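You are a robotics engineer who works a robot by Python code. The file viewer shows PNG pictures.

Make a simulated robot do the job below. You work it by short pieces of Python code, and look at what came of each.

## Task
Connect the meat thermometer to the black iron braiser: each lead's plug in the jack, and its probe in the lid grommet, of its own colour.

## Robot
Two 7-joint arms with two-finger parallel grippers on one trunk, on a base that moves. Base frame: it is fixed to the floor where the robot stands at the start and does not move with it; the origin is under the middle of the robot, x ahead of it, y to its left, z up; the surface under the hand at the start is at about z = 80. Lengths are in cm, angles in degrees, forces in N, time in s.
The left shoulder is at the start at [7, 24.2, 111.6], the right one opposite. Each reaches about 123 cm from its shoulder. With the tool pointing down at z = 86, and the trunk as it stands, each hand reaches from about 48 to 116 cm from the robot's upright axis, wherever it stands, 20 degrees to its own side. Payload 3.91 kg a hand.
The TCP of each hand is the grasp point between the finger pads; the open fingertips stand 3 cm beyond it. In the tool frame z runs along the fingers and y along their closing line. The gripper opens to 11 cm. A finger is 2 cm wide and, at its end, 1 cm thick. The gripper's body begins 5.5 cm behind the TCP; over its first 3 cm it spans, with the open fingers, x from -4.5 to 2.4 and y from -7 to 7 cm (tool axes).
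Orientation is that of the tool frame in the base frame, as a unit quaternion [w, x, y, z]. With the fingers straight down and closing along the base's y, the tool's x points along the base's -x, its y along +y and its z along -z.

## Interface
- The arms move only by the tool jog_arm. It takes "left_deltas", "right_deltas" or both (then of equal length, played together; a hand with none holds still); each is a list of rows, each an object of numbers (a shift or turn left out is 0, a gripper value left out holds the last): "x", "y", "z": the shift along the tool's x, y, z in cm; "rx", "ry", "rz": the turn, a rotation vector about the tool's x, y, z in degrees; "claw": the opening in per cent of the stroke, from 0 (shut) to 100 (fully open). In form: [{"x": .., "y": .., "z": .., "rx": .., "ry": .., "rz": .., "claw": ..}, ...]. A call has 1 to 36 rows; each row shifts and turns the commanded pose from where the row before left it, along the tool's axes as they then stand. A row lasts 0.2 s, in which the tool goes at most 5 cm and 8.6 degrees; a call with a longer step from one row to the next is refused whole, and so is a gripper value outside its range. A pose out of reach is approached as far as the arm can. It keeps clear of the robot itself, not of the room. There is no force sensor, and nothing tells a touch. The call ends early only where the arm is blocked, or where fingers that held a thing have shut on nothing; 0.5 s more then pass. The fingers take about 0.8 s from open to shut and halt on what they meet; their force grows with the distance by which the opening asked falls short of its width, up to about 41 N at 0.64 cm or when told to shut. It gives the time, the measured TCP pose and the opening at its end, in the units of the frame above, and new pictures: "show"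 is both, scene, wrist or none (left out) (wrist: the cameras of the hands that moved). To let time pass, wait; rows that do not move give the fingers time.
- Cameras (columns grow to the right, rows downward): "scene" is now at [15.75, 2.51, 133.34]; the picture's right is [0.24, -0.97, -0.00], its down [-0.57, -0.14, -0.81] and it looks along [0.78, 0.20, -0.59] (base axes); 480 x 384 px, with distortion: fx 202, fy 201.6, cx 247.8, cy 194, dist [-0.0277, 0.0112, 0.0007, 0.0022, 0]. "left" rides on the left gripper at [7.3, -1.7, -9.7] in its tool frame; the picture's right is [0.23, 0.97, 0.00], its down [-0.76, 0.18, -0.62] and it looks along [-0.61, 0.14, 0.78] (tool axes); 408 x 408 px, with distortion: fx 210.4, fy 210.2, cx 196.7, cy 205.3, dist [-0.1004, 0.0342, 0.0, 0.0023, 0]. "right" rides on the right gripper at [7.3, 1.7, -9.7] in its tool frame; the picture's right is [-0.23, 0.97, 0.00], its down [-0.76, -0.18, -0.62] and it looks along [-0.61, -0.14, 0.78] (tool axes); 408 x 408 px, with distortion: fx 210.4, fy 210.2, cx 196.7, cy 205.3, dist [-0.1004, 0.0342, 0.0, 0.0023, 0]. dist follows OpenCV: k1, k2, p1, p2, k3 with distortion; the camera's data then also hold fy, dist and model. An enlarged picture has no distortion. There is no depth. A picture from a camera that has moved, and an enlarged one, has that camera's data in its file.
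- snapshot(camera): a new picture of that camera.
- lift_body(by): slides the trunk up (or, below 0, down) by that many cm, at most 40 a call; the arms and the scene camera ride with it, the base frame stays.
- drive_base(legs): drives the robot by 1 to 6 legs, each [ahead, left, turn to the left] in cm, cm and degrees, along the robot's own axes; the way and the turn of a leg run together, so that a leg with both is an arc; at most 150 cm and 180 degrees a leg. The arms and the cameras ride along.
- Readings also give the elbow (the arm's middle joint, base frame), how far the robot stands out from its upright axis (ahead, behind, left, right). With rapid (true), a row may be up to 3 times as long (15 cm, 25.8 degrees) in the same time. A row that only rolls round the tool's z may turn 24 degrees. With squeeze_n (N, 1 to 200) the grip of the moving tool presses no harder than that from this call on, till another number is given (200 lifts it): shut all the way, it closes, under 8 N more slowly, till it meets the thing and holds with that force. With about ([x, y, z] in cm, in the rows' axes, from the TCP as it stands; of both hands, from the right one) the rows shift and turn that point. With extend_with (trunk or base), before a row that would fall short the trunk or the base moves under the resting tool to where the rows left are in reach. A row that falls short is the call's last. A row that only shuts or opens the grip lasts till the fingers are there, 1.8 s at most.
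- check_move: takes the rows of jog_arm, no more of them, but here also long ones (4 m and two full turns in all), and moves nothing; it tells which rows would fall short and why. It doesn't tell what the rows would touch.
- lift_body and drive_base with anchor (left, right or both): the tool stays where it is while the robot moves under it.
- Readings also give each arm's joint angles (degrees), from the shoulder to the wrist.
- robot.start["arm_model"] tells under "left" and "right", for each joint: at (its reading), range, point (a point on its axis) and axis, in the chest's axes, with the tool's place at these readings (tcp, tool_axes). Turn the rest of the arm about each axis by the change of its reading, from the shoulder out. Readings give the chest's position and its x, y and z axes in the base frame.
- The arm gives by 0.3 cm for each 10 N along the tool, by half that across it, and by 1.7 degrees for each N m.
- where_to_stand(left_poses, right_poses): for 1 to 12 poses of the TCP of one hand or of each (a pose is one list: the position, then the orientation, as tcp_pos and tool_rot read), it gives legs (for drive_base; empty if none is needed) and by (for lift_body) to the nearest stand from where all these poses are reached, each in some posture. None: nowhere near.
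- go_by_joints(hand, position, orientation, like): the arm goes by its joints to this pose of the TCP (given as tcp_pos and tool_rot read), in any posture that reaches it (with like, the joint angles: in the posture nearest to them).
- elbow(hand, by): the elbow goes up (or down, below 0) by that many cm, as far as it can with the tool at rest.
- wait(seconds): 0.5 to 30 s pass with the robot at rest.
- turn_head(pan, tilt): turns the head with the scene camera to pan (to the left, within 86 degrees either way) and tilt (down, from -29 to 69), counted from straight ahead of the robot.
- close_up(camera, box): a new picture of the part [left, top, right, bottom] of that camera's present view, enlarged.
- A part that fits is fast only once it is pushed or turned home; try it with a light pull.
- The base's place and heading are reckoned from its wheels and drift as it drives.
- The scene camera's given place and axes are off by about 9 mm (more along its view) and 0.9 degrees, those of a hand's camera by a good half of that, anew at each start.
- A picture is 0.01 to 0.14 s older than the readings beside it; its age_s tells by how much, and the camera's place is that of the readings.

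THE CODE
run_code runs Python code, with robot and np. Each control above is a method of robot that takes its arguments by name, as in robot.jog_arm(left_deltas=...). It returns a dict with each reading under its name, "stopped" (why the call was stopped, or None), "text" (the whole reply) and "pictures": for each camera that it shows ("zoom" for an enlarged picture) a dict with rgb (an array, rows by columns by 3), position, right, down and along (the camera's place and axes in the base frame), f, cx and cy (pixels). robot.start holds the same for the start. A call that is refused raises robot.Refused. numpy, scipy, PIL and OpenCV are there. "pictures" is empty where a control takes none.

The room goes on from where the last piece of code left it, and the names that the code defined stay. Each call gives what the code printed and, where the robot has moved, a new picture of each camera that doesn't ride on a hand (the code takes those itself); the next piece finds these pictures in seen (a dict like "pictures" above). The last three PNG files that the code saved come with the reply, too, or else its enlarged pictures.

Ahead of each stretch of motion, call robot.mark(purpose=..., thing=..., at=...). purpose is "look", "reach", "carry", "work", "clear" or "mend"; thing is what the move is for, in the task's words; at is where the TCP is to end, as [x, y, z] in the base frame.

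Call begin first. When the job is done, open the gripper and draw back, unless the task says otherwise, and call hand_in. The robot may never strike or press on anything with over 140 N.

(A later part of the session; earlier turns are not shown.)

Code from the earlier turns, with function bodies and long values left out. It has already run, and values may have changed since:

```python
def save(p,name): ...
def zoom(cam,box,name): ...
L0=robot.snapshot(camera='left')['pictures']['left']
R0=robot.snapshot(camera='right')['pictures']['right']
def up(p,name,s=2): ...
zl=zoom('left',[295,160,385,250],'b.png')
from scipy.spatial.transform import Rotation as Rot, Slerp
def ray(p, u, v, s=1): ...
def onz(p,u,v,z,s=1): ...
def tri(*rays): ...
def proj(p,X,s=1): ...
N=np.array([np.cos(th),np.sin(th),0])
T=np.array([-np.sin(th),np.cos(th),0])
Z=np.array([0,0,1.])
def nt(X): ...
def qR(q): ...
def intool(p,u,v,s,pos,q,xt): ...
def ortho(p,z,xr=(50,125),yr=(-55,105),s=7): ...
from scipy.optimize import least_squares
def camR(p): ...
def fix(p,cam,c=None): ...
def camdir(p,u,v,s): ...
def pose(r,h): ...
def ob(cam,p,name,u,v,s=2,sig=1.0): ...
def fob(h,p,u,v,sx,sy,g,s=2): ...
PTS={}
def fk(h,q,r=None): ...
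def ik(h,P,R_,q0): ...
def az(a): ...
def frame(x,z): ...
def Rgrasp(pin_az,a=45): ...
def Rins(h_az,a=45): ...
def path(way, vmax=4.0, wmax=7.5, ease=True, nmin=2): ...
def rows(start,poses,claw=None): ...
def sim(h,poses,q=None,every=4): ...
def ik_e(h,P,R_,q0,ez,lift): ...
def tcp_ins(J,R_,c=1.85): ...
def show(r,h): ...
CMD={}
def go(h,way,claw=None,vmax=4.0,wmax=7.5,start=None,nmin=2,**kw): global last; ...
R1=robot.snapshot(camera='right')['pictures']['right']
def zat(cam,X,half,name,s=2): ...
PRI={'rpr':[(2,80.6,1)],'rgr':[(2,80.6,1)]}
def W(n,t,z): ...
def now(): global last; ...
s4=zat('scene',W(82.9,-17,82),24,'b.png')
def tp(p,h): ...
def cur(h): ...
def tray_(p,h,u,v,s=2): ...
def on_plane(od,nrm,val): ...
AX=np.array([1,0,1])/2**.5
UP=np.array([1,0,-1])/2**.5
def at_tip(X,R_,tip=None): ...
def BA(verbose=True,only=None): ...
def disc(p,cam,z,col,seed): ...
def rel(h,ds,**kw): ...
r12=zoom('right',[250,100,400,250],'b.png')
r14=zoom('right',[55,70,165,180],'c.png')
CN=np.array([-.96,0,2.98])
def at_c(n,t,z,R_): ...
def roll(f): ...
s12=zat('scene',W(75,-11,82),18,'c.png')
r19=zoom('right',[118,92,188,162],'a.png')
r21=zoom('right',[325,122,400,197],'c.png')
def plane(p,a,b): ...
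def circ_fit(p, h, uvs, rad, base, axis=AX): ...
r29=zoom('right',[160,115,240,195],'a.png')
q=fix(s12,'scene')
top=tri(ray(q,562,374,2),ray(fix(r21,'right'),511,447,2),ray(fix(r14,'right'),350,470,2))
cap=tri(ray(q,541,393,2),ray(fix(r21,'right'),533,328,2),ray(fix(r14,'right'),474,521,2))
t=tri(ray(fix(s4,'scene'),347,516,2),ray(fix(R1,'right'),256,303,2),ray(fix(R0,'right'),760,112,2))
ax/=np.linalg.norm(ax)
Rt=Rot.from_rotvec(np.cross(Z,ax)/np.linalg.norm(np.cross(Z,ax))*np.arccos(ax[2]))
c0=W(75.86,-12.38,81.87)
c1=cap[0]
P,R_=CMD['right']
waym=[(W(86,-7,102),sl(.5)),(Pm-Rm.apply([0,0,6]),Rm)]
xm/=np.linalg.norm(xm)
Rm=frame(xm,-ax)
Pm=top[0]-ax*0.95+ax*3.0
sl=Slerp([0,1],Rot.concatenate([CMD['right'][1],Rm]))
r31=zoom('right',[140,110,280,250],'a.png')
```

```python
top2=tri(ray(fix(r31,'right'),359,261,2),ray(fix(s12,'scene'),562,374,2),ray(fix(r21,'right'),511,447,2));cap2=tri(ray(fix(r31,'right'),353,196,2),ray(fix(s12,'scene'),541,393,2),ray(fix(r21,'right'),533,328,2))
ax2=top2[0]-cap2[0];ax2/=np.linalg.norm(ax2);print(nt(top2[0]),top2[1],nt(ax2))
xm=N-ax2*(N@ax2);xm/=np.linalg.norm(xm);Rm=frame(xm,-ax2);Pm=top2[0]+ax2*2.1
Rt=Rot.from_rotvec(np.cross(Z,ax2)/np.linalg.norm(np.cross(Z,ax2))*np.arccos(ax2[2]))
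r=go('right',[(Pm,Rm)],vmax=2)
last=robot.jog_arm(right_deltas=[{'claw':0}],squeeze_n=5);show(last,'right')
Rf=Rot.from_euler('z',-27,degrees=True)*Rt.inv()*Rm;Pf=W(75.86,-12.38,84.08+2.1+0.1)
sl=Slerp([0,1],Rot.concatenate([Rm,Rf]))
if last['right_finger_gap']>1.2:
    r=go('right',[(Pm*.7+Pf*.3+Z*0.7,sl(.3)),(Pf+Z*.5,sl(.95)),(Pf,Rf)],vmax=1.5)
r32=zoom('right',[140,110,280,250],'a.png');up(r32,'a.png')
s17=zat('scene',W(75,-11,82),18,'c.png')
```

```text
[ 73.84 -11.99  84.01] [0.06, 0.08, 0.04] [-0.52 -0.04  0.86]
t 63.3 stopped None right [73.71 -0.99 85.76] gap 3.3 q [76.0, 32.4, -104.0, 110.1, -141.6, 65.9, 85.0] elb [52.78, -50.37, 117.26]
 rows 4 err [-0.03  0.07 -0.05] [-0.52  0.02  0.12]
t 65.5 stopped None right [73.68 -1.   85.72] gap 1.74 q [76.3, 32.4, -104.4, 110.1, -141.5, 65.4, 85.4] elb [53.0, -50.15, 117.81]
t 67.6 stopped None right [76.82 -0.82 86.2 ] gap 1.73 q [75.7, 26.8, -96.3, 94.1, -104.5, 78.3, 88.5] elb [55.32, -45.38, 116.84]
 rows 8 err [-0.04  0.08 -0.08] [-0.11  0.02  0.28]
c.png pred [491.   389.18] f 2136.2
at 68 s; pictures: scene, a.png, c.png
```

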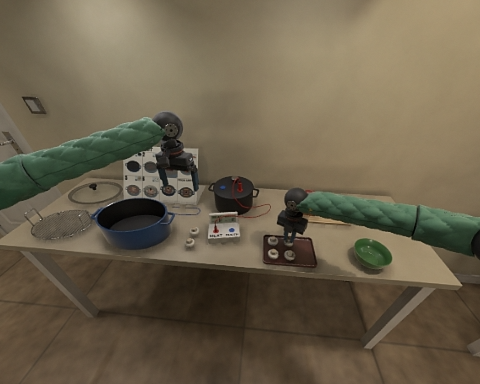

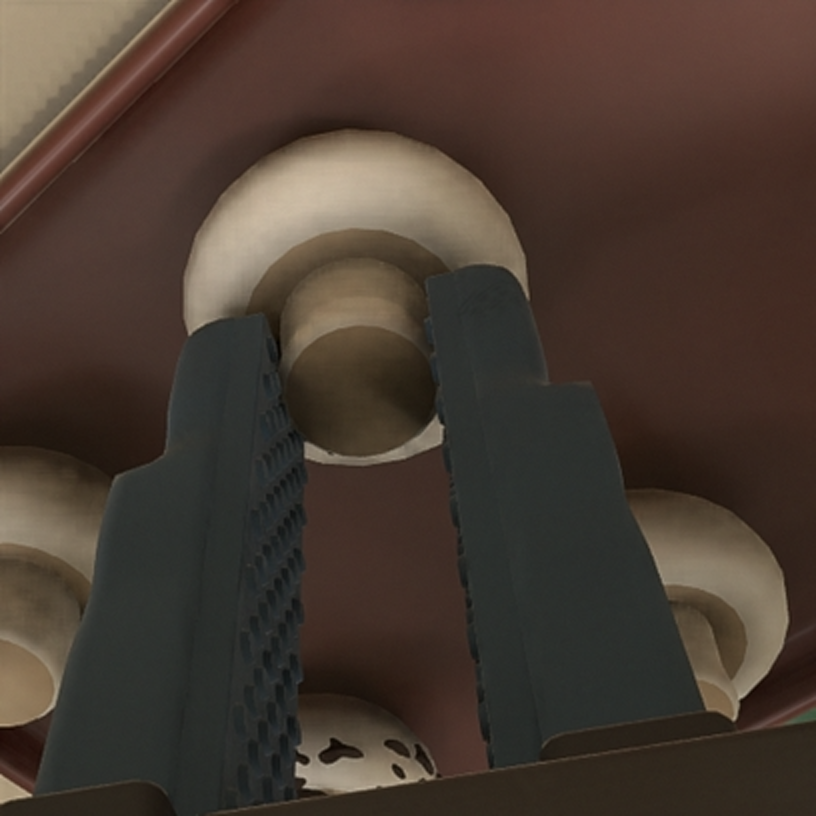

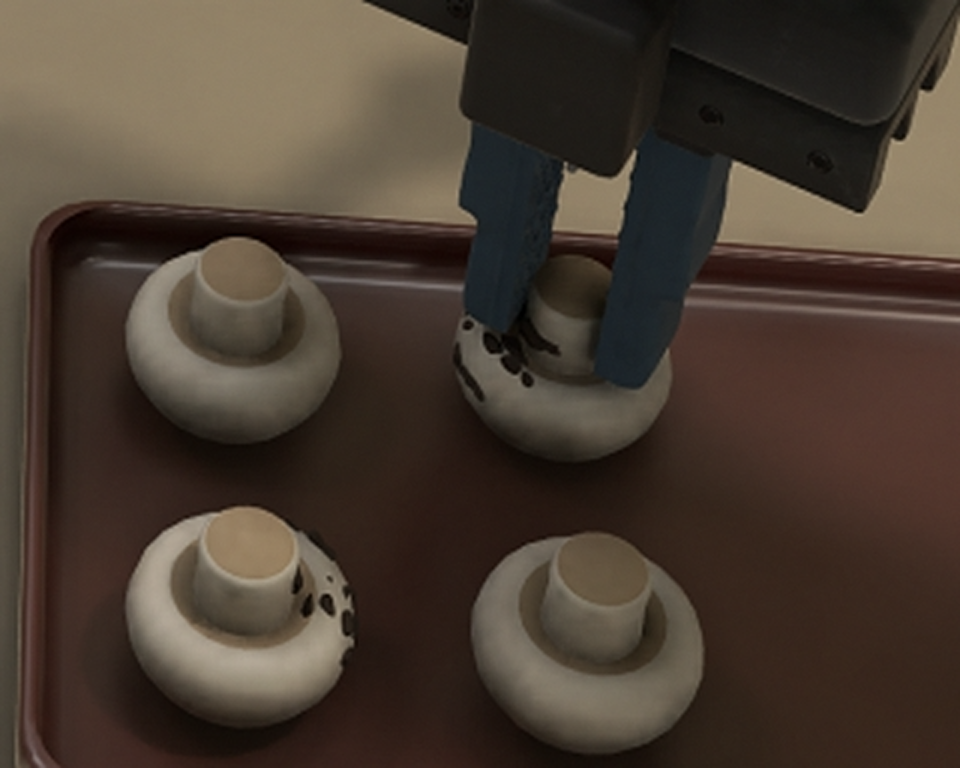

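```python
Ppark=np.array([75,-7,102.]);Rpark=frame(az(-50),-Z)
robot.mark(purpose='clear',thing='mushroom',at=[float(x) for x in Ppark])
last=robot.jog_arm(right_deltas=[{'claw':30}],squeeze_n=200)
r=go('right',[(Pf+Z*4,Rf),(Ppark,Rpark)],claw=(30,100))
s17=zat('scene',W(75,-11,82),18,'c.png')
c=fix(r19,'right')
for n,uv,z in (('plug rel',(398,463),80.6),('plug tip',(349,479),80.6),('probe rel',(327,352),80.72),('probe tip',(226,399),80.72),('card bottom',(575,135),80.2)): print(n,nt(onz(c,*uv,z,2)))
c=fix(zl,'left');print('probe',nt(onz(c,695,388,80.72,2)),nt(onz(c,522,382,80.72,2)))
RIM=[(fix(zl,'left'),[(0,305),(100,346),(200,372),(340,384),(500,378),(700,342),(810,308)]),
 (fix(r19,'right'),[(323,722),(331,688),(352,664),(330,765),(350,812)]),
 (fix(r12,'right'),[(110,571),(768,449),(400,545),(250,572),(600,507)]),
 (fix(L0,'left'),[(535,303),(543,262),(620,179),(760,133)])]
def f(x):
    out=[]
    for p,L in RIM:
        for uv in L:
            a=np.linspace(0,2*np.pi,1500);e=np.stack([x[2]*np.cos(a),x[3]*np.sin(a)],1);ca,sa=np.cos(x[5]),np.sin(x[5])
            X=np.outer(x[0]+ca*e[:,0]-sa*e[:,1],N)+np.outer(x[1]+sa*e[:,0]+ca*e[:,1],T)+Z*x[4]
            o,d=ray(p,*uv,2);out.append(np.linalg.norm(np.cross(X-o,d),axis=1).min())
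    return out
s=least_squares(f,[76,55,10.5,15,92,0],diff_step=None);POT=s.x;print(POT,s.fun)
R6=robot.snapshot(camera='right')['pictures']['right'];up(R6,'a.png')
```

```text
t 70.4 stopped None right [ 74.83  -6.92 101.92] gap 10.96 q [83.2, 35.4, -90.0, 104.8, -97.1, 87.5, 119.4] elb [52.95, -52.58, 124.21]
 rows 7 err [-0.17  0.08 -0.08] [-0.2  -0.16  0.2 ]
c.png pred [488.92 388.21] f 2136.2
plug rel [90.05 68.37 80.6 ]
plug tip [89.96 73.28 80.6 ]
probe rel [95.14 66.87 80.72]
probe tip [94.84 77.85 80.72]
card bottom [98.29 44.08 80.2 ]
probe [94.79 77.51 80.72] [95.01 72.12 80.72]
[77.08 56.03 11.07 15.37 91.41 -0.01] [0.1  0.07 0.03 0.08 0.1  0.14 0.19 0.03 0.1  0.24 0.04 0.12 0.17 0.07 0.04 0.25 0.08 0.06 0.02 0.02 0.01]
at 70 s; pictures: scene, c.png, a.png
```

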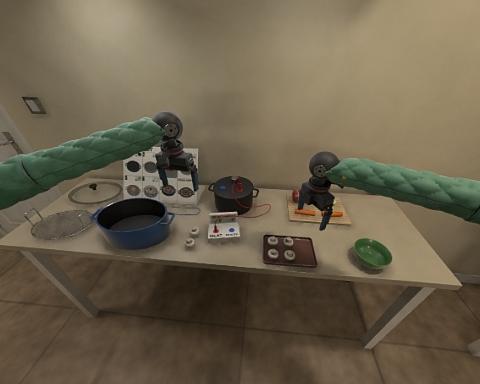

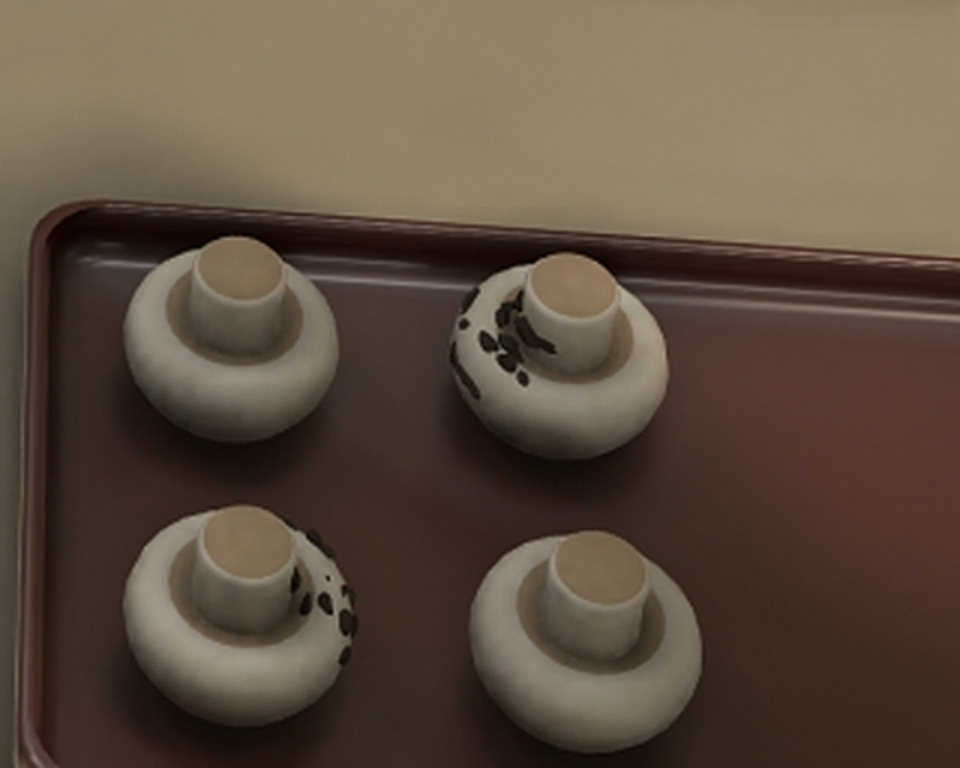

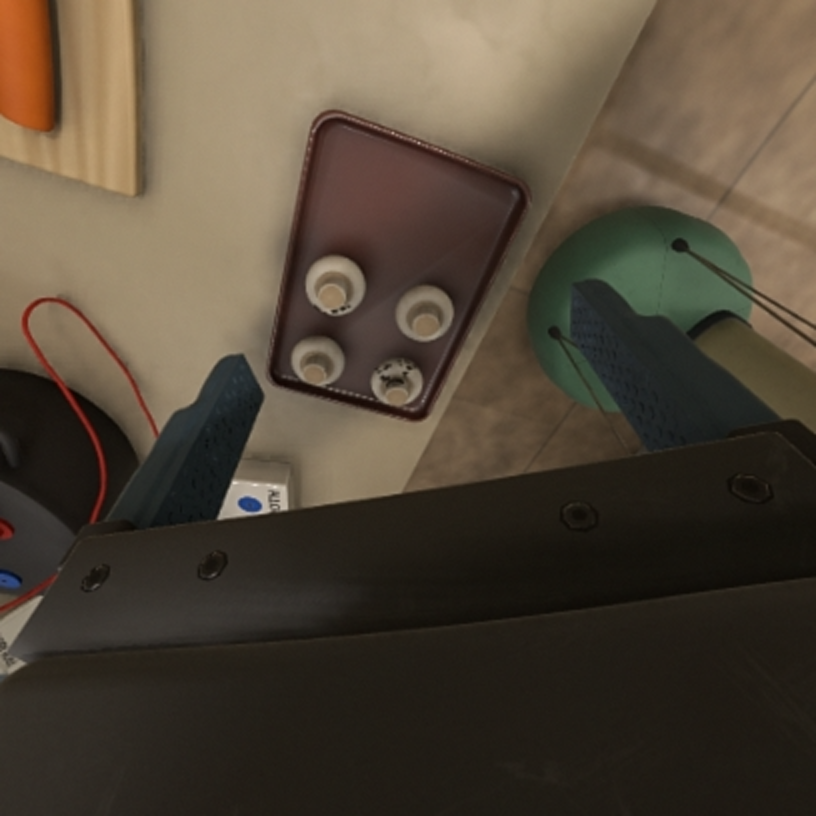

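```python
def boxpts(xr,yr,zr,n=6): return np.stack(np.meshgrid(np.linspace(*xr,n),np.linspace(*yr,n*2),np.linspace(*zr,n)),-1).reshape(-1,3)
aa=np.linspace(0,2*np.pi,24,endpoint=False)
HP=np.vstack([boxpts((-1.9,1.9),(-5.7,5.7),(-7.6,-5.5)),boxpts((-2.5,2.5),(-5.7,5.7),(-11,-7.5)),boxpts((-5.5,-2.4),(-2.5,2.5),(-12,-7)),
  np.vstack([np.stack([3.8*np.cos(aa),3.8*np.sin(aa),np.full(24,z)],1) for z in (-11,-13,-15)]),boxpts((6,10.5),(-4,0),(-13.5,-9))])
ea=np.linspace(0,2*np.pi,360);ELL=np.stack([POT[0]+POT[2]*np.cos(ea),POT[1]+POT[3]*np.sin(ea)],1)
def dpot(X):
    X=nt(np.atleast_2d(X));d=np.linalg.norm(X[:,None,:2]-ELL[None],axis=2).min(1);ins=((X[:,0]-POT[0])/POT[2])**2+((X[:,1]-POT[1])/POT[3])**2<1
    d=np.where(ins,-d,d);dz=X[:,2]-POT[4];return np.where((d<0)&(dz<0),np.maximum(d,dz),np.hypot(np.maximum(d,0),np.maximum(dz,0)))
def dcard(X):
    X=nt(np.atleast_2d(X));l=np.radians(28);return -( (X[:,0]-98.3)*np.cos(l)-(X[:,2]-80.3)*np.sin(l))
def clear(P,R_):
    X=P+R_.apply(HP);w=P+R_.apply([0,0,-19]);return np.array([dpot(X).min(),dcard(X).min(),dpot(w)[0]-5,dcard(w)[0]-5])
for nm,n0,t0,ys in (('plug',90.0,70.15,(0,15,22,30,36)),('probe',95.05,69.6,(-8,0,8))):
  for a in (45,55,60):
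    for y in ys:
        R_=Rgrasp(99.6+y,a);P=at_c(n0,t0,80.05,R_)[0];print(nm,a,y,clear(P,R_),*ik_e('left',P,R_,np.array([70,55,-100,60,50,-80,-60.]),118,0))
```

```text
plug 45 0 [-3.21  4.58  0.31  9.6 ] [ 68.  59. -95.  64.  46. -82. -61.] 0.0 [ 36.  69. 118.] [81. 68. 96.]
plug 45 15 [-0.84  3.26  2.69  6.21] [ 71.  54. -99.  56.  55. -88. -54.] 0.0 [ 40.  66. 118.] [85. 69. 96.]
plug 45 22 [-0.16  2.61  4.08  4.7 ] [  72.   52. -101.   51.   60.  -90.  -51.] 0.0 [ 41.  65. 118.] [86. 70. 96.]
plug 45 30 [0.51 2.   5.71 3.07] [  74.   49. -105.   44.   66.  -92.  -48.] 0.0 [ 44.  63. 118.] [88. 71. 96.]
plug 45 36 [1.04 1.49 6.92 1.93] [  75.   46. -109.   39.   73.  -93.  -46.] 0.0 [ 45.  61. 118.] [89. 72. 96.]
plug 55 0 [-2.56  5.1   2.52 10.74] [ 67.  61. -89.  64.  54. -78. -67.] 0.0 [ 34.  70. 118.] [80. 71. 99.]
plug 55 15 [-0.84  4.01  3.91  8.05] [ 69.  57. -93.  57.  60. -84. -58.] 0.0 [ 37.  68. 118.] [83. 72. 99.]
plug 55 22 [-0.17  3.64  4.81  6.84] [ 70.  55. -94.  53.  63. -86. -54.] 0.0 [ 39.  67. 118.] [85. 73. 99.]
plug 55 30 [0.34 3.21 5.92 5.55] [ 71.  53. -96.  48.  68. -88. -50.] 0.0 [ 41.  66. 118.] [86. 74. 99.]
plug 55 36 [0.68 2.94 6.78 4.64] [ 72.  52. -98.  44.  71. -90. -47.] 0.0 [ 42.  65. 118.] [87. 75. 99.]
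plug 60 0 [-2.29  5.33  3.49 11.22] [ 66.  62. -87.  63.  58. -77. -70.] 0.0 [ 34.  70. 118.] [ 80.  73. 100.]
plug 60 15 [-0.84  4.37  4.58  8.9 ] [ 68.  59. -90.  57.  63. -82. -60.] 0.0 [ 36.  69. 118.] [ 83.  74. 100.]
plug 60 22 [-0.16  4.06  5.27  7.87] [ 69.  57. -91.  54.  66. -84. -55.] 0.0 [ 38.  68. 118.] [ 84.  74. 100.]
plug 60 30 [0.31 3.81 6.15 6.75] [ 70.  55. -93.  50.  69. -86. -50.] 0.0 [ 39.  67. 118.] [ 85.  75. 100.]
plug 60 36 [0.54 3.6  6.84 5.97] [ 71.  54. -94.  47.  72. -88. -47.] 0.0 [ 40.  66. 118.] [ 86.  76. 100.]
probe 45 -8 [0.22 0.98 2.06 6.97] [ 71.  55. -98.  59.  46. -75. -68.] 0.0 [ 39.  67. 118.] [84. 68. 96.]
probe 45 0 [1.54 0.12 3.68 5.14] [  72.   53. -100.   54.   51.  -79.  -64.] 0.0 [ 41.  65. 118.] [86. 68. 96.]
probe 45 8 [ 2.98 -0.64  5.45  3.31] [  73.   50. -103.   48.   56.  -81.  -61.] 0.0 [ 43.  63. 118.] [88. 69. 96.]
probe 55 -8 [0.72 1.37 4.08 7.74] [ 69.  57. -93.  57.  54. -72. -75.] 0.0 [ 38.  68. 118.] [84. 71. 99.]
probe 55 0 [1.76 0.64 5.16 6.28] [ 71.  54. -95.  53.  57. -76. -70.] 0.0 [ 40.  66. 118.] [86. 71. 99.]
probe 55 8 [2.98 0.01 6.38 4.83] [ 72.  52. -97.  49.  61. -78. -66.] 0.0 [ 42.  65. 118.] [87. 72. 99.]
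probe 60 -8 [1.07 1.53 5.06 8.01] [ 69.  57. -91.  56.  59. -71. -79.] 0.0 [ 38.  68. 118.] [ 84.  73. 100.]
probe 60 0 [1.94 0.87 5.94 6.76] [ 70.  55. -93.  52.  62. -74. -73.] 0.0 [ 39.  67. 118.] [ 85.  73. 100.]
probe 60 8 [2.99 0.31 6.93 5.51] [ 71.  53. -94.  48.  64. -77. -68.] 0.0 [ 41.  65. 118.] [ 87.  73. 100.]
at 70 s; pictures: none, as the robot has not moved
```

```python
def Rgr(azm,a=45,roll=0): return Rot.from_rotvec(az(azm)*np.radians(roll))*Rgrasp(azm,a)
Rb=Rgr(99.6+22,45,3);print(nt(Rb.apply([0,0,-1])),nt(Rgr(99.6+22).apply([0,0,-1])));Pb=at_c(90.6,70.15,80.15,Rb)[0];print(clear(Pb,Rb))
CMD['left']=cur('left');print(CMD['left'][0])
sl=Slerp([0,1],Rot.concatenate([CMD['left'][1],Rb]))
wayb=[(CMD['left'][0]*.35+Pb*.65+Z*12,sl(.7)),(Pb+Z*12,Rb)]
ps=path([CMD['left']]+wayb);sim('left',ps);print(np.min([clear(*p) for p in ps],0))
robot.mark(purpose='reach',thing='blue plug',at=[float(x) for x in Pb])
r=go('left',wayb,claw=(100,33))
L1=robot.snapshot(camera='left')['pictures']['left'];up(L1,'a.png')
l3=zoom('left',[120,110,280,270],'b.png');up(l3,'b.png')
```

```text
[ 0.31 -0.64  0.71] [ 0.28 -0.65  0.71]
[0.84 1.72 5.31 3.52]
[ 68.69  40.18 111.74]
0 [ 69.09  41.67 111.66] [  69.   66.  -64.  112.   86. -102.   42.] err 0.00 elb [ 31.  73. 122.] wr [ 70.  41. 131.]
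4 [ 72.87  55.6  109.09] [  72.   66.  -69.   95.   80. -113.    6.] err 0.00 elb [ 32.  72. 123.] wr [ 78.  52. 127.]
8 [ 76.68  69.66 103.9 ] [  78.   63.  -83.   77.   66. -114.  -32.] err 0.00 elb [ 35.  71. 124.] wr [ 84.  62. 120.]
12 [79.71 80.83 95.78] [  76.   57.  -91.   59.   55. -103.  -56.] err 0.00 elb [ 39.  68. 122.] wr [ 87.  70. 109.]
13 [79.96 81.77 94.93] [  76.   56.  -91.   57.   54. -102.  -58.] err 0.00 elb [ 39.  67. 121.] wr [ 88.  71. 108.]
[ 6.43  7.36 14.21  9.15]
t 74.2 stopped None left [79.91 81.93 95.13] gap 3.64 q [79.9, 57.9, -97.2, 59.7, 57.4, -101.1, -55.9] elb [37.99, 68.3, 123.64]
 rows 14 err [-0.05  0.16  0.2 ] [ 0.21 -0.19 -0.1 ]
at 74 s; pictures: scene, a.png, b.png
```

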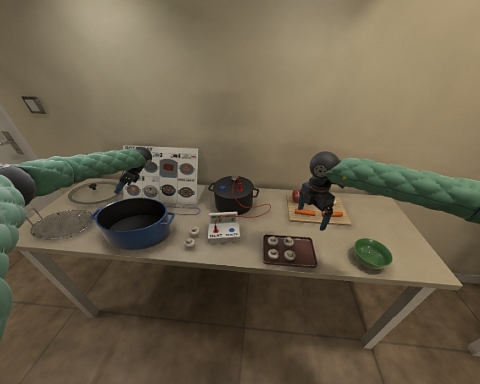

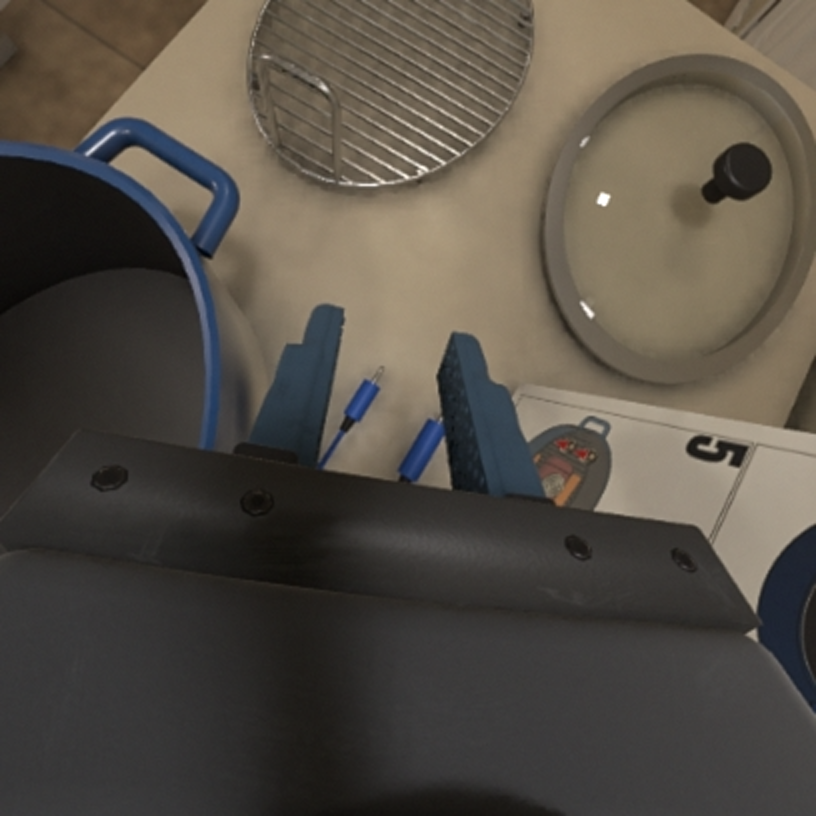

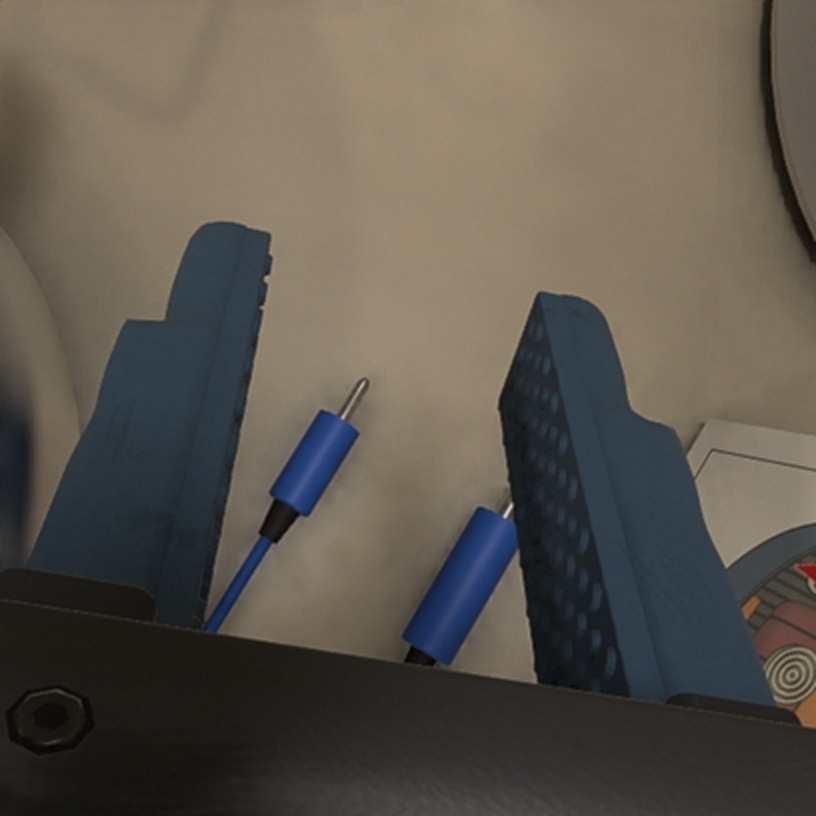

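```python
fob('left',l3,271,233,1,-1,1.82);fob('left',l3,538,291,1,1,1.82);fob('left',l3,498,402,-1,1,1.82)
ob('left',l3,'bgr',267,539);ob('right',r19,'bgr',398,463,sig=2);PRI['bgr']=[(2,80.6,.08)]
ob('left',l3,'bgt',366,378);PRI['bgt']=[(2,80.6,.08)]
ob('left',l3,'cardBL',707,419,sig=1.5);ob('left',L1,'card5',752,441,sig=1.0)
BA(only=['bgr','bgt','bpt','cardBL','card1','card5','bj2','bg'])
c=fix(l3,'left')
for n,uv,z in (('plug fl',(320,410),80.6),('fr',(359,431),80.6),('probe fl',(477,507),80.72),('bl',(402,636),80.72),('br',(448,665),80.72)): print(n,nt(onz(c,*uv,z,2)))
RIM.append((fix(L1,'left'),[(214,448),(220,390),(217,320),(202,255),(160,200),(110,166),(40,145)]))
s=least_squares(f,POT);POT=s.x;print(POT,s.fun)
e=np.stack([POT[2]*np.cos(ea),POT[3]*np.sin(ea)],1);ELL=np.stack([POT[0]+e[:,0]-POT[5]*e[:,1],POT[1]+POT[5]*e[:,0]+e[:,1]],1)
print([nt(onz(fix(L1,'left'),*uv,91.3,2)) for uv in ((214,448),(220,390),(217,320))])
d=PTS['bgt']-PTS['bgr'];baz=np.degrees(np.arctan2(d[1],d[0]));print(baz,clear(Pb,Rb),tp(l3,'left')[0]-CMD['left'][0])
l4=zoom('left',[255,180,408,290],'a.png');up(l4,'a.png')
```

```text
cost 15.7 finger [0.97 3.01 0.08]
left [ 0.01  0.27 -0.35 -0.24  0.07 -0.13] [0.04 0.06 0.05 0.18 0.15 0.08]
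right [-0.41  0.27  0.37  0.21  0.12  0.05] [0.03 0.04 0.05 0.11 0.1  0.07]
scene [-0.45  0.9   0.91 -0.05  0.95 -0.22] [0.22 0.18 0.1  0.14 0.14 0.08]
bg [95.05 34.6  92.69] [0.08 0.08 0.07] nt [99.16 20.   92.69]
bgr [78.98 80.33 80.62] [0.09 0.11 0.08] nt [90.11 67.62 80.62]
bgt [78.11 85.24 80.6 ] [0.1  0.11 0.08] nt [89.98 72.61 80.6 ]
bj2 [76.09 24.27 83.58] [0.13 0.13 0.17] nt [78.86 12.62 83.58]
bpt [82.15 90.76 80.67] [0.13 0.27 0.15] nt [94.8  77.45 80.67]
card1 [ 98.93  91.55 103.92] [1.03 1.3  0.46] nt [111.5   75.73 103.92]
card5 [92.62 90.78 92.59] [0.27 0.3  0.26] nt [105.15  75.91  92.59]
cardBL [85.81 90.79 80.46] [0.11 0.17 0.2 ] nt [98.42 76.94 80.46]
max res 1.2 11 51
plug fl [89.44 71.18 80.6 ]
fr [90.59 71.28 80.6 ]
probe fl [94.29 71.27 80.72]
bl [94.4  67.36 80.72]
br [95.82 67.36 80.72]
[77.17 55.89 11.01 15.24 91.39 -0.04] [0.07 0.06 0.04 0.11 0.14 0.17 0.21 0.01 0.04 0.17 0.06 0.18 0.2  0.04 0.07 0.26 0.12 0.04 0.01 0.04 0.08 0.08 0.03 0.02 0.13 0.03 0.06 0.05]
[array([86.71, 63.97, 91.3 ]), array([85.64, 65.91, 91.3 ]), array([83.95, 68.1 , 91.3 ])]
100.12647955245498 [0.74 1.72 5.28 3.52] [-0.03 -0.19  0.22]
at 74 s; pictures: a.png
```

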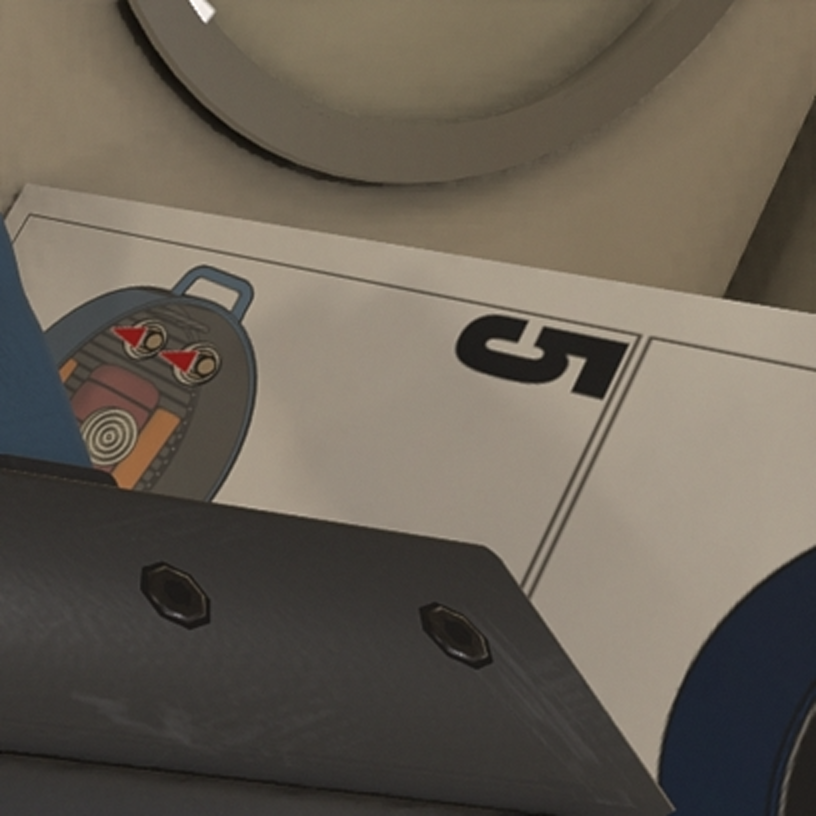

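```python
Rb=Rgr(124,45,3);Pb=at_c(90.92,69.8,80.18,Rb)[0];print(clear(Pb,Rb))
OFF=np.array([0.04,0,-0.12])
r=go('left',[(Pb+OFF+Z*7,Rb),(Pb+OFF+Z*2,Rb)],claw=37,vmax=2)
l5=zoom('left',[120,110,280,270],'b.png');up(l5,'b.png');P,R_=tp(l5,'left');print(nt(P+R_.apply(CN)),clear(P,R_))
L2=robot.snapshot(camera='left')['pictures']['left'];up(L2,'a.png')
s18=zat('scene',W(88,58,92),28,'c.png')
```

```text
[1.11 1.26 6.06 2.76]
t 76.6 stopped None left [80.51 81.37 85.18] gap 4.04 q [73.1, 52.0, -97.3, 49.7, 59.4, -95.0, -53.9] elb [41.45, 64.35, 118.79]
 rows 7 err [ 0.09 -0.14  0.34] [ 0.12 -0.21 -0.04]
[91.02 69.62 82.37] [1.12 2.23 7.26 3.76]
c.png pred [493.18 392.5 ] f 1347.8
at 77 s; pictures: scene, b.png, a.png, c.png
```

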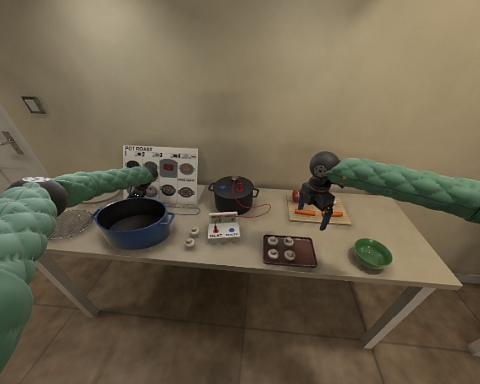

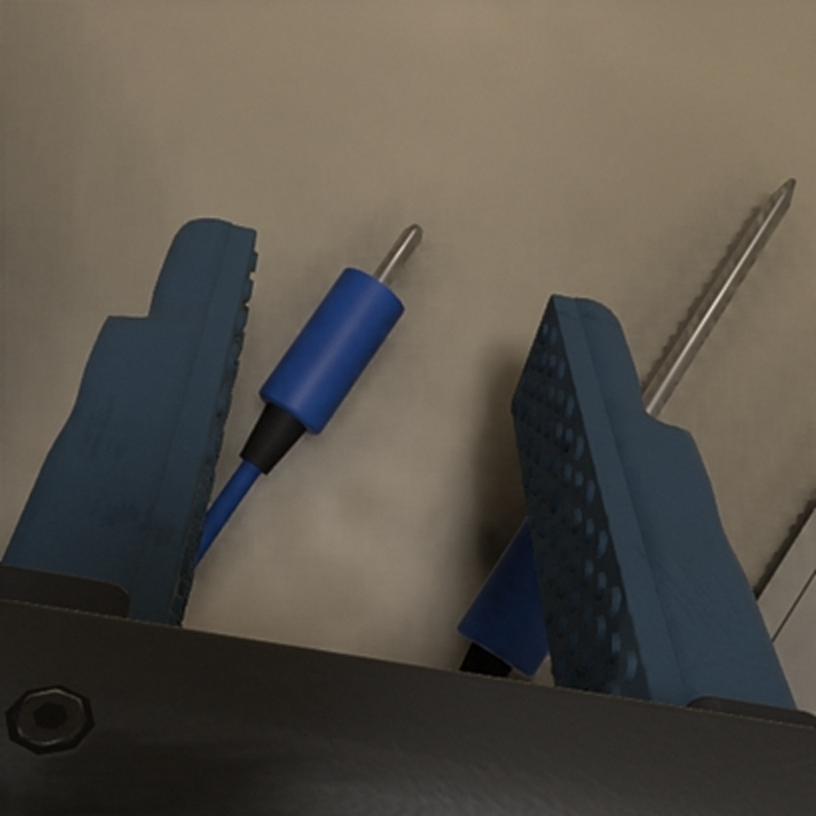

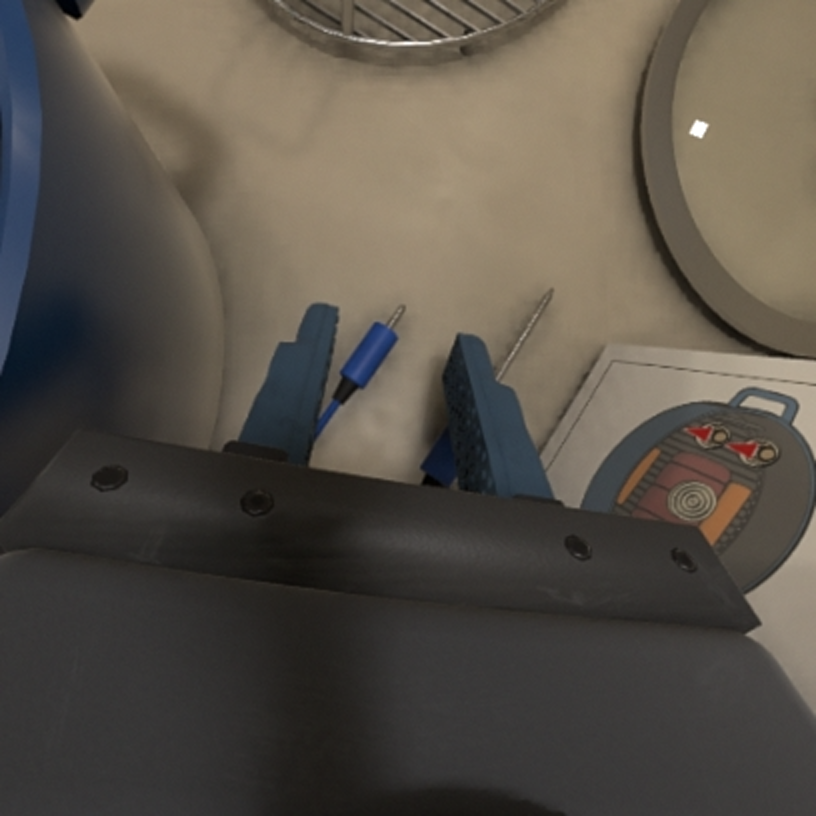

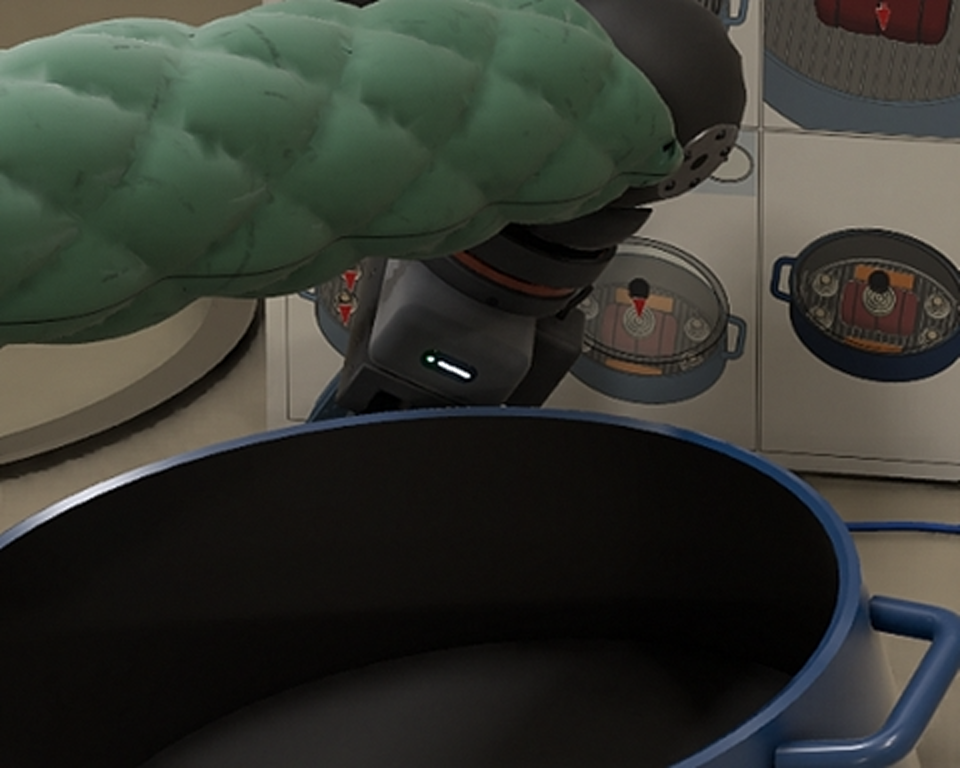

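```python
ob('left',l5,'bgt',418,225);ob('left',l5,'bgr',252,466);ob('left',l5,'bpt',794,179)
PRI['bgr']=[(2,80.6,.3)];PRI['bgt']=[(2,80.6,.3)]
BA(only=['bgr','bgt','bpt'])
c=fix(l5,'left');a=onz(c,418,225,80.6,2);b=onz(c,252,466,80.6,2);print(nt(a),nt(b),np.linalg.norm(a-b))
tgt=a+(b-a)/np.linalg.norm(b-a)*3.25+az(34)*0.9;tgt[2]=80.15
P,R_=tp(l5,'left');d=tgt-(P+R_.apply(CN));print(nt(d))
r=rel('left',[d],vmax=1.0)
l6=zoom('left',[120,110,280,270],'a.png');up(l6,'a.png');P,R_=tp(l6,'left');print(nt(P+R_.apply(CN)),clear(P,R_))
```

```text
cost 16.1 finger [0.97 3.01 0.08]
left [ 0.02  0.26 -0.35 -0.27  0.03 -0.13] [0.04 0.06 0.05 0.17 0.14 0.08]
right [-0.4   0.27  0.37  0.21  0.11  0.05] [0.03 0.04 0.05 0.11 0.09 0.07]
scene [-0.47  0.9   0.92 -0.05  0.96 -0.22] [0.22 0.18 0.09 0.14 0.14 0.08]
bgr [78.99 80.33 80.72] [0.06 0.07 0.18] nt [90.11 67.62 80.72]
bgt [78.11 85.24 80.64] [0.07 0.11 0.26] nt [89.98 72.61 80.64]
bpt [82.24 90.68 80.68] [0.07 0.15 0.15] nt [94.88 77.37 80.68]
max res 1.2 11 54
[90.   72.62 80.6 ] [90.13 67.63 80.6 ] 4.997024195923695
[-0.12  0.14 -2.22]
t 78.0 stopped None left [80.2  81.73 82.83] gap 4.04 q [71.3, 51.0, -96.9, 47.7, 59.3, -93.4, -53.9] elb [41.77, 63.89, 117.64]
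 rows 5 err [-0.08  0.1   0.21] [ 0.12 -0.21 -0.04]
[90.96 69.9  80.11] [1.17 1.21 6.06 2.72]
at 78 s; pictures: scene, a.png
```

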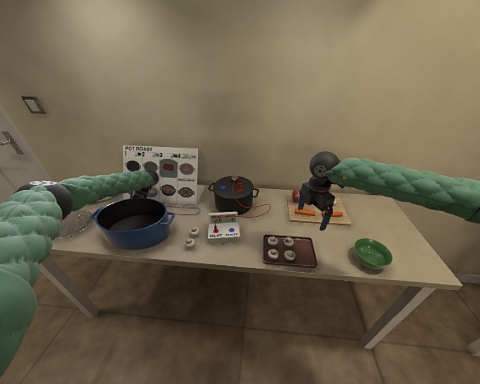

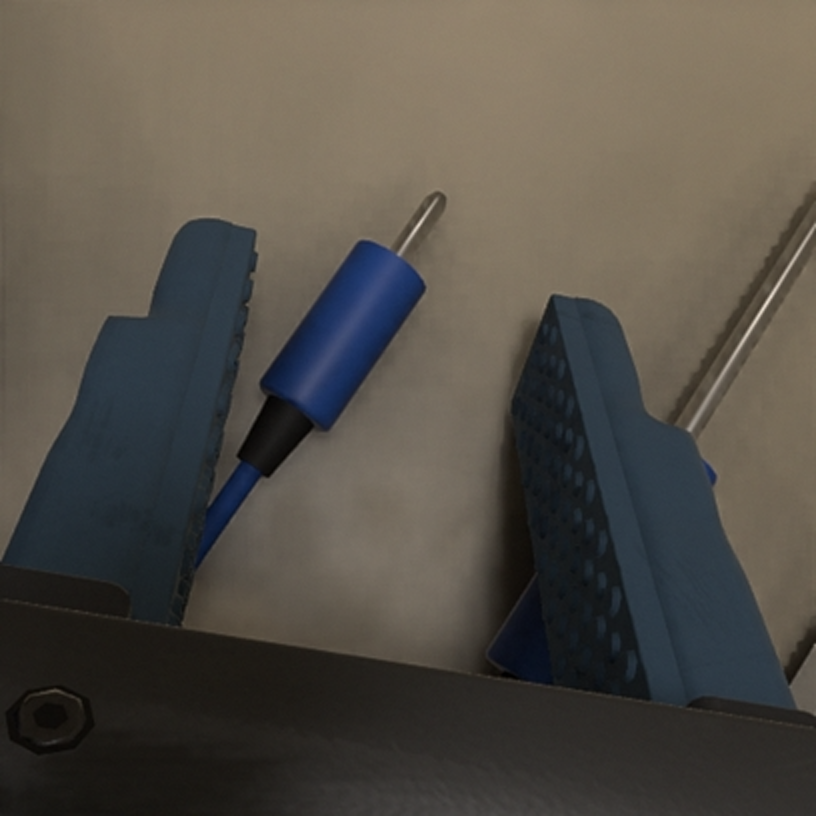

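```python
last=robot.jog_arm(left_deltas=[{'claw':c} for c in (29,22,16,10,0)]);show(last,'left')
l7=zoom('left',[140,110,260,230],'a.png');up(l7,'a.png');P,R_=tp(l7,'left');print(nt(P+R_.apply(CN)),clear(P,R_))
```

```text
t 80.5 stopped None left [80.24 81.74 82.85] gap 1.08 q [71.3, 50.9, -96.8, 47.5, 59.2, -93.6, -54.1] elb [41.83, 63.9, 117.3]
[90.97 69.84 80.29] [1.17 1.28 6.14 2.78]
at 81 s; pictures: scene, a.png
```

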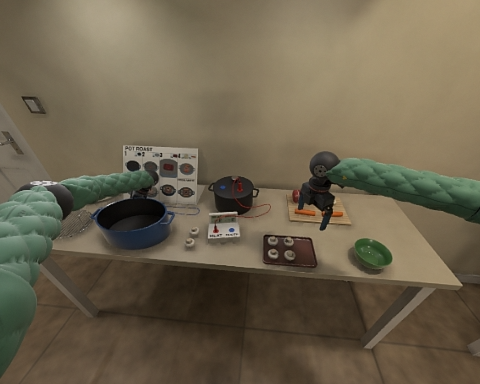

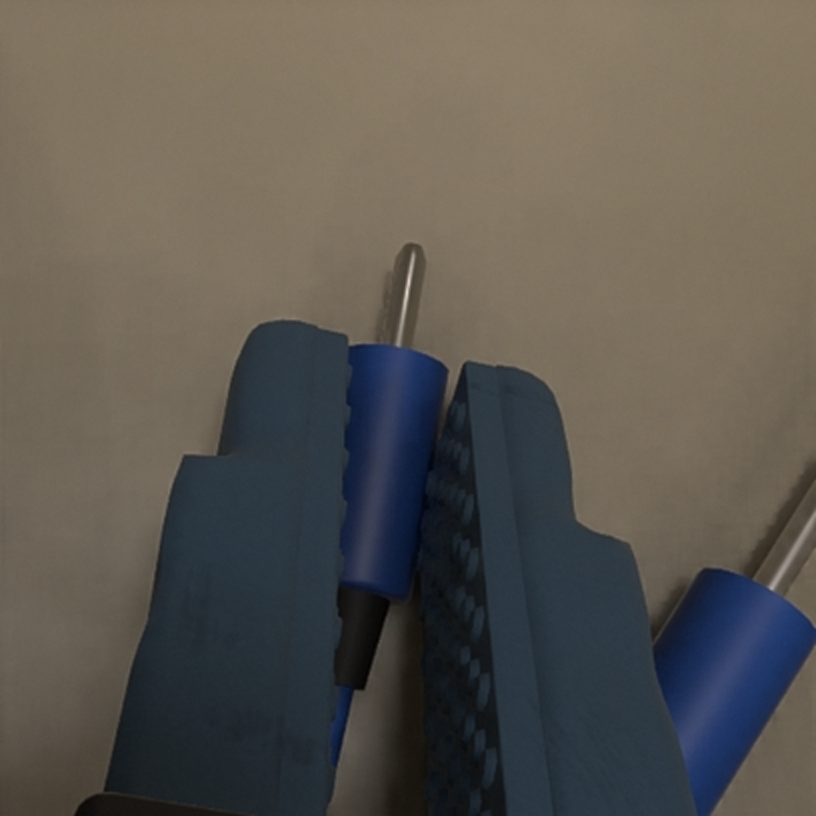

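```python
hb=CN@UP+0.45
for n,uv,dh in (('tip',(414,244),0),('fr',(449,371),0),('front top',(375,345),.6),('rel',(343,687),0)):
    od=tray_(l7,'left',*uv);a=on_plane(od,UP,hb+dh);print(n,a,round(a@AX,2))
for uv,y in (((348,334),-.62),((465,361),.62)):
    a=on_plane(tray_(l7,'left',*uv),UP,np.array([.97,0,3])@UP);print(a,a@AX)
```

```text
tip [ 1.39 -0.    4.7 ] 4.31
fr [0.45 0.62 3.75] 2.97
front top [ 0.8  -0.3   3.26] 2.87
rel [-2.14  0.05  1.17] -0.69
[ 0.98 -0.62  3.01] 2.821272295068941
[0.97 0.63 3.  ] 2.8040589632050303
at 81 s; pictures: none, as the robot has not moved
```

```python
TIP=on_plane(tray_(l7,'left',414,244),UP,hb)
Ri3=Rins(-8);P0=CMD['left'][0];sl=Slerp([0,1],Rot.concatenate([Rb,Ri3]));print(np.degrees((Rb.inv()*Ri3).magnitude()))
wayc=[(P0+Z*9,Rb),at_tip(W(91,66,99),sl(.15)),at_tip(W(94,48,106),sl(.5)),at_tip(W(92,26,101),sl(.85)),at_tip(W(82,13.5,94),sl(1)),at_tip(PTS['bj2']+Z*7.5-N*.3,Ri3),at_tip(PTS['bj2']+Z*1.0,Ri3)]
ps=path([CMD['left']]+wayc);sim('left',ps);print(np.min([clear(*p) for p in ps],0))
print(robot.check_move(left_deltas=rows(CMD['left'],wayc+[at_tip(PTS['bj2']-Z*1.8,Ri3)]))['text'])
robot.mark(purpose='carry',thing='blue plug',at=[float(x) for x in wayc[-1][0]])
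r=go('left',wayc[:4],vmax=3.2)
s19=zat('scene',W(88,36,90),52,'b.png')
L3=robot.snapshot(camera='left')['pictures']['left'];up(L3,'a.png')
l8=zoom('left',[140,110,260,230],'c.png');up(l8,'c.png')
```

```text
100.68094437814922
0 [80.28 81.63 84.21] [ 71.  50. -97.  46.  59. -94. -55.] err 0.00 elb [ 43.  64. 117.] wr [88. 71. 98.]
4 [81.3  78.97 98.55] [  80.   57.  -93.   60.   62. -102.  -50.] err 0.00 elb [ 39.  68. 124.] wr [ 88.  70. 114.]
8 [ 85.26  67.76 108.43] [  83.   60.  -82.   71.   73. -100.  -29.] err 0.00 elb [ 38.  69. 126.] wr [ 87.  63. 127.]
12 [ 86.47  52.79 109.73] [ 79.  62. -75.  89.  76. -83.  -0.] err 0.00 elb [ 36.  71. 125.] wr [ 82.  52. 128.]
16 [ 85.42  37.74 105.1 ] [ 70.  61. -74. 104.  60. -64.  32.] err 0.00 elb [ 36.  70. 120.] wr [ 75.  39. 121.]
20 [77.17 26.22 98.66] [ 59.  58. -74. 119.  34. -63.  60.] err 0.00 elb [ 35.  69. 114.] wr [ 64.  28. 112.]
24 [73.78 24.59 88.91] [ 52.  57. -76. 118.  22. -59.  67.] err 0.00 elb [ 33.  68. 110.] wr [ 60.  26. 102.]
[1.08 1.92 6.61 3.41]
every row is in reach
t 85.3 stopped None left [ 85.64  39.41 105.95] gap 1.08 q [71.7, 62.1, -73.7, 104.3, 62.6, -65.2, 28.5] elb [34.38, 70.52, 122.01]
 rows 22 err [-0.09 -0.02  0.24] [ 0.04  0.02 -0.31]
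b.png pred [486.19 390.51] f 734.4
at 85 s; pictures: scene, b.png, a.png, c.png
```

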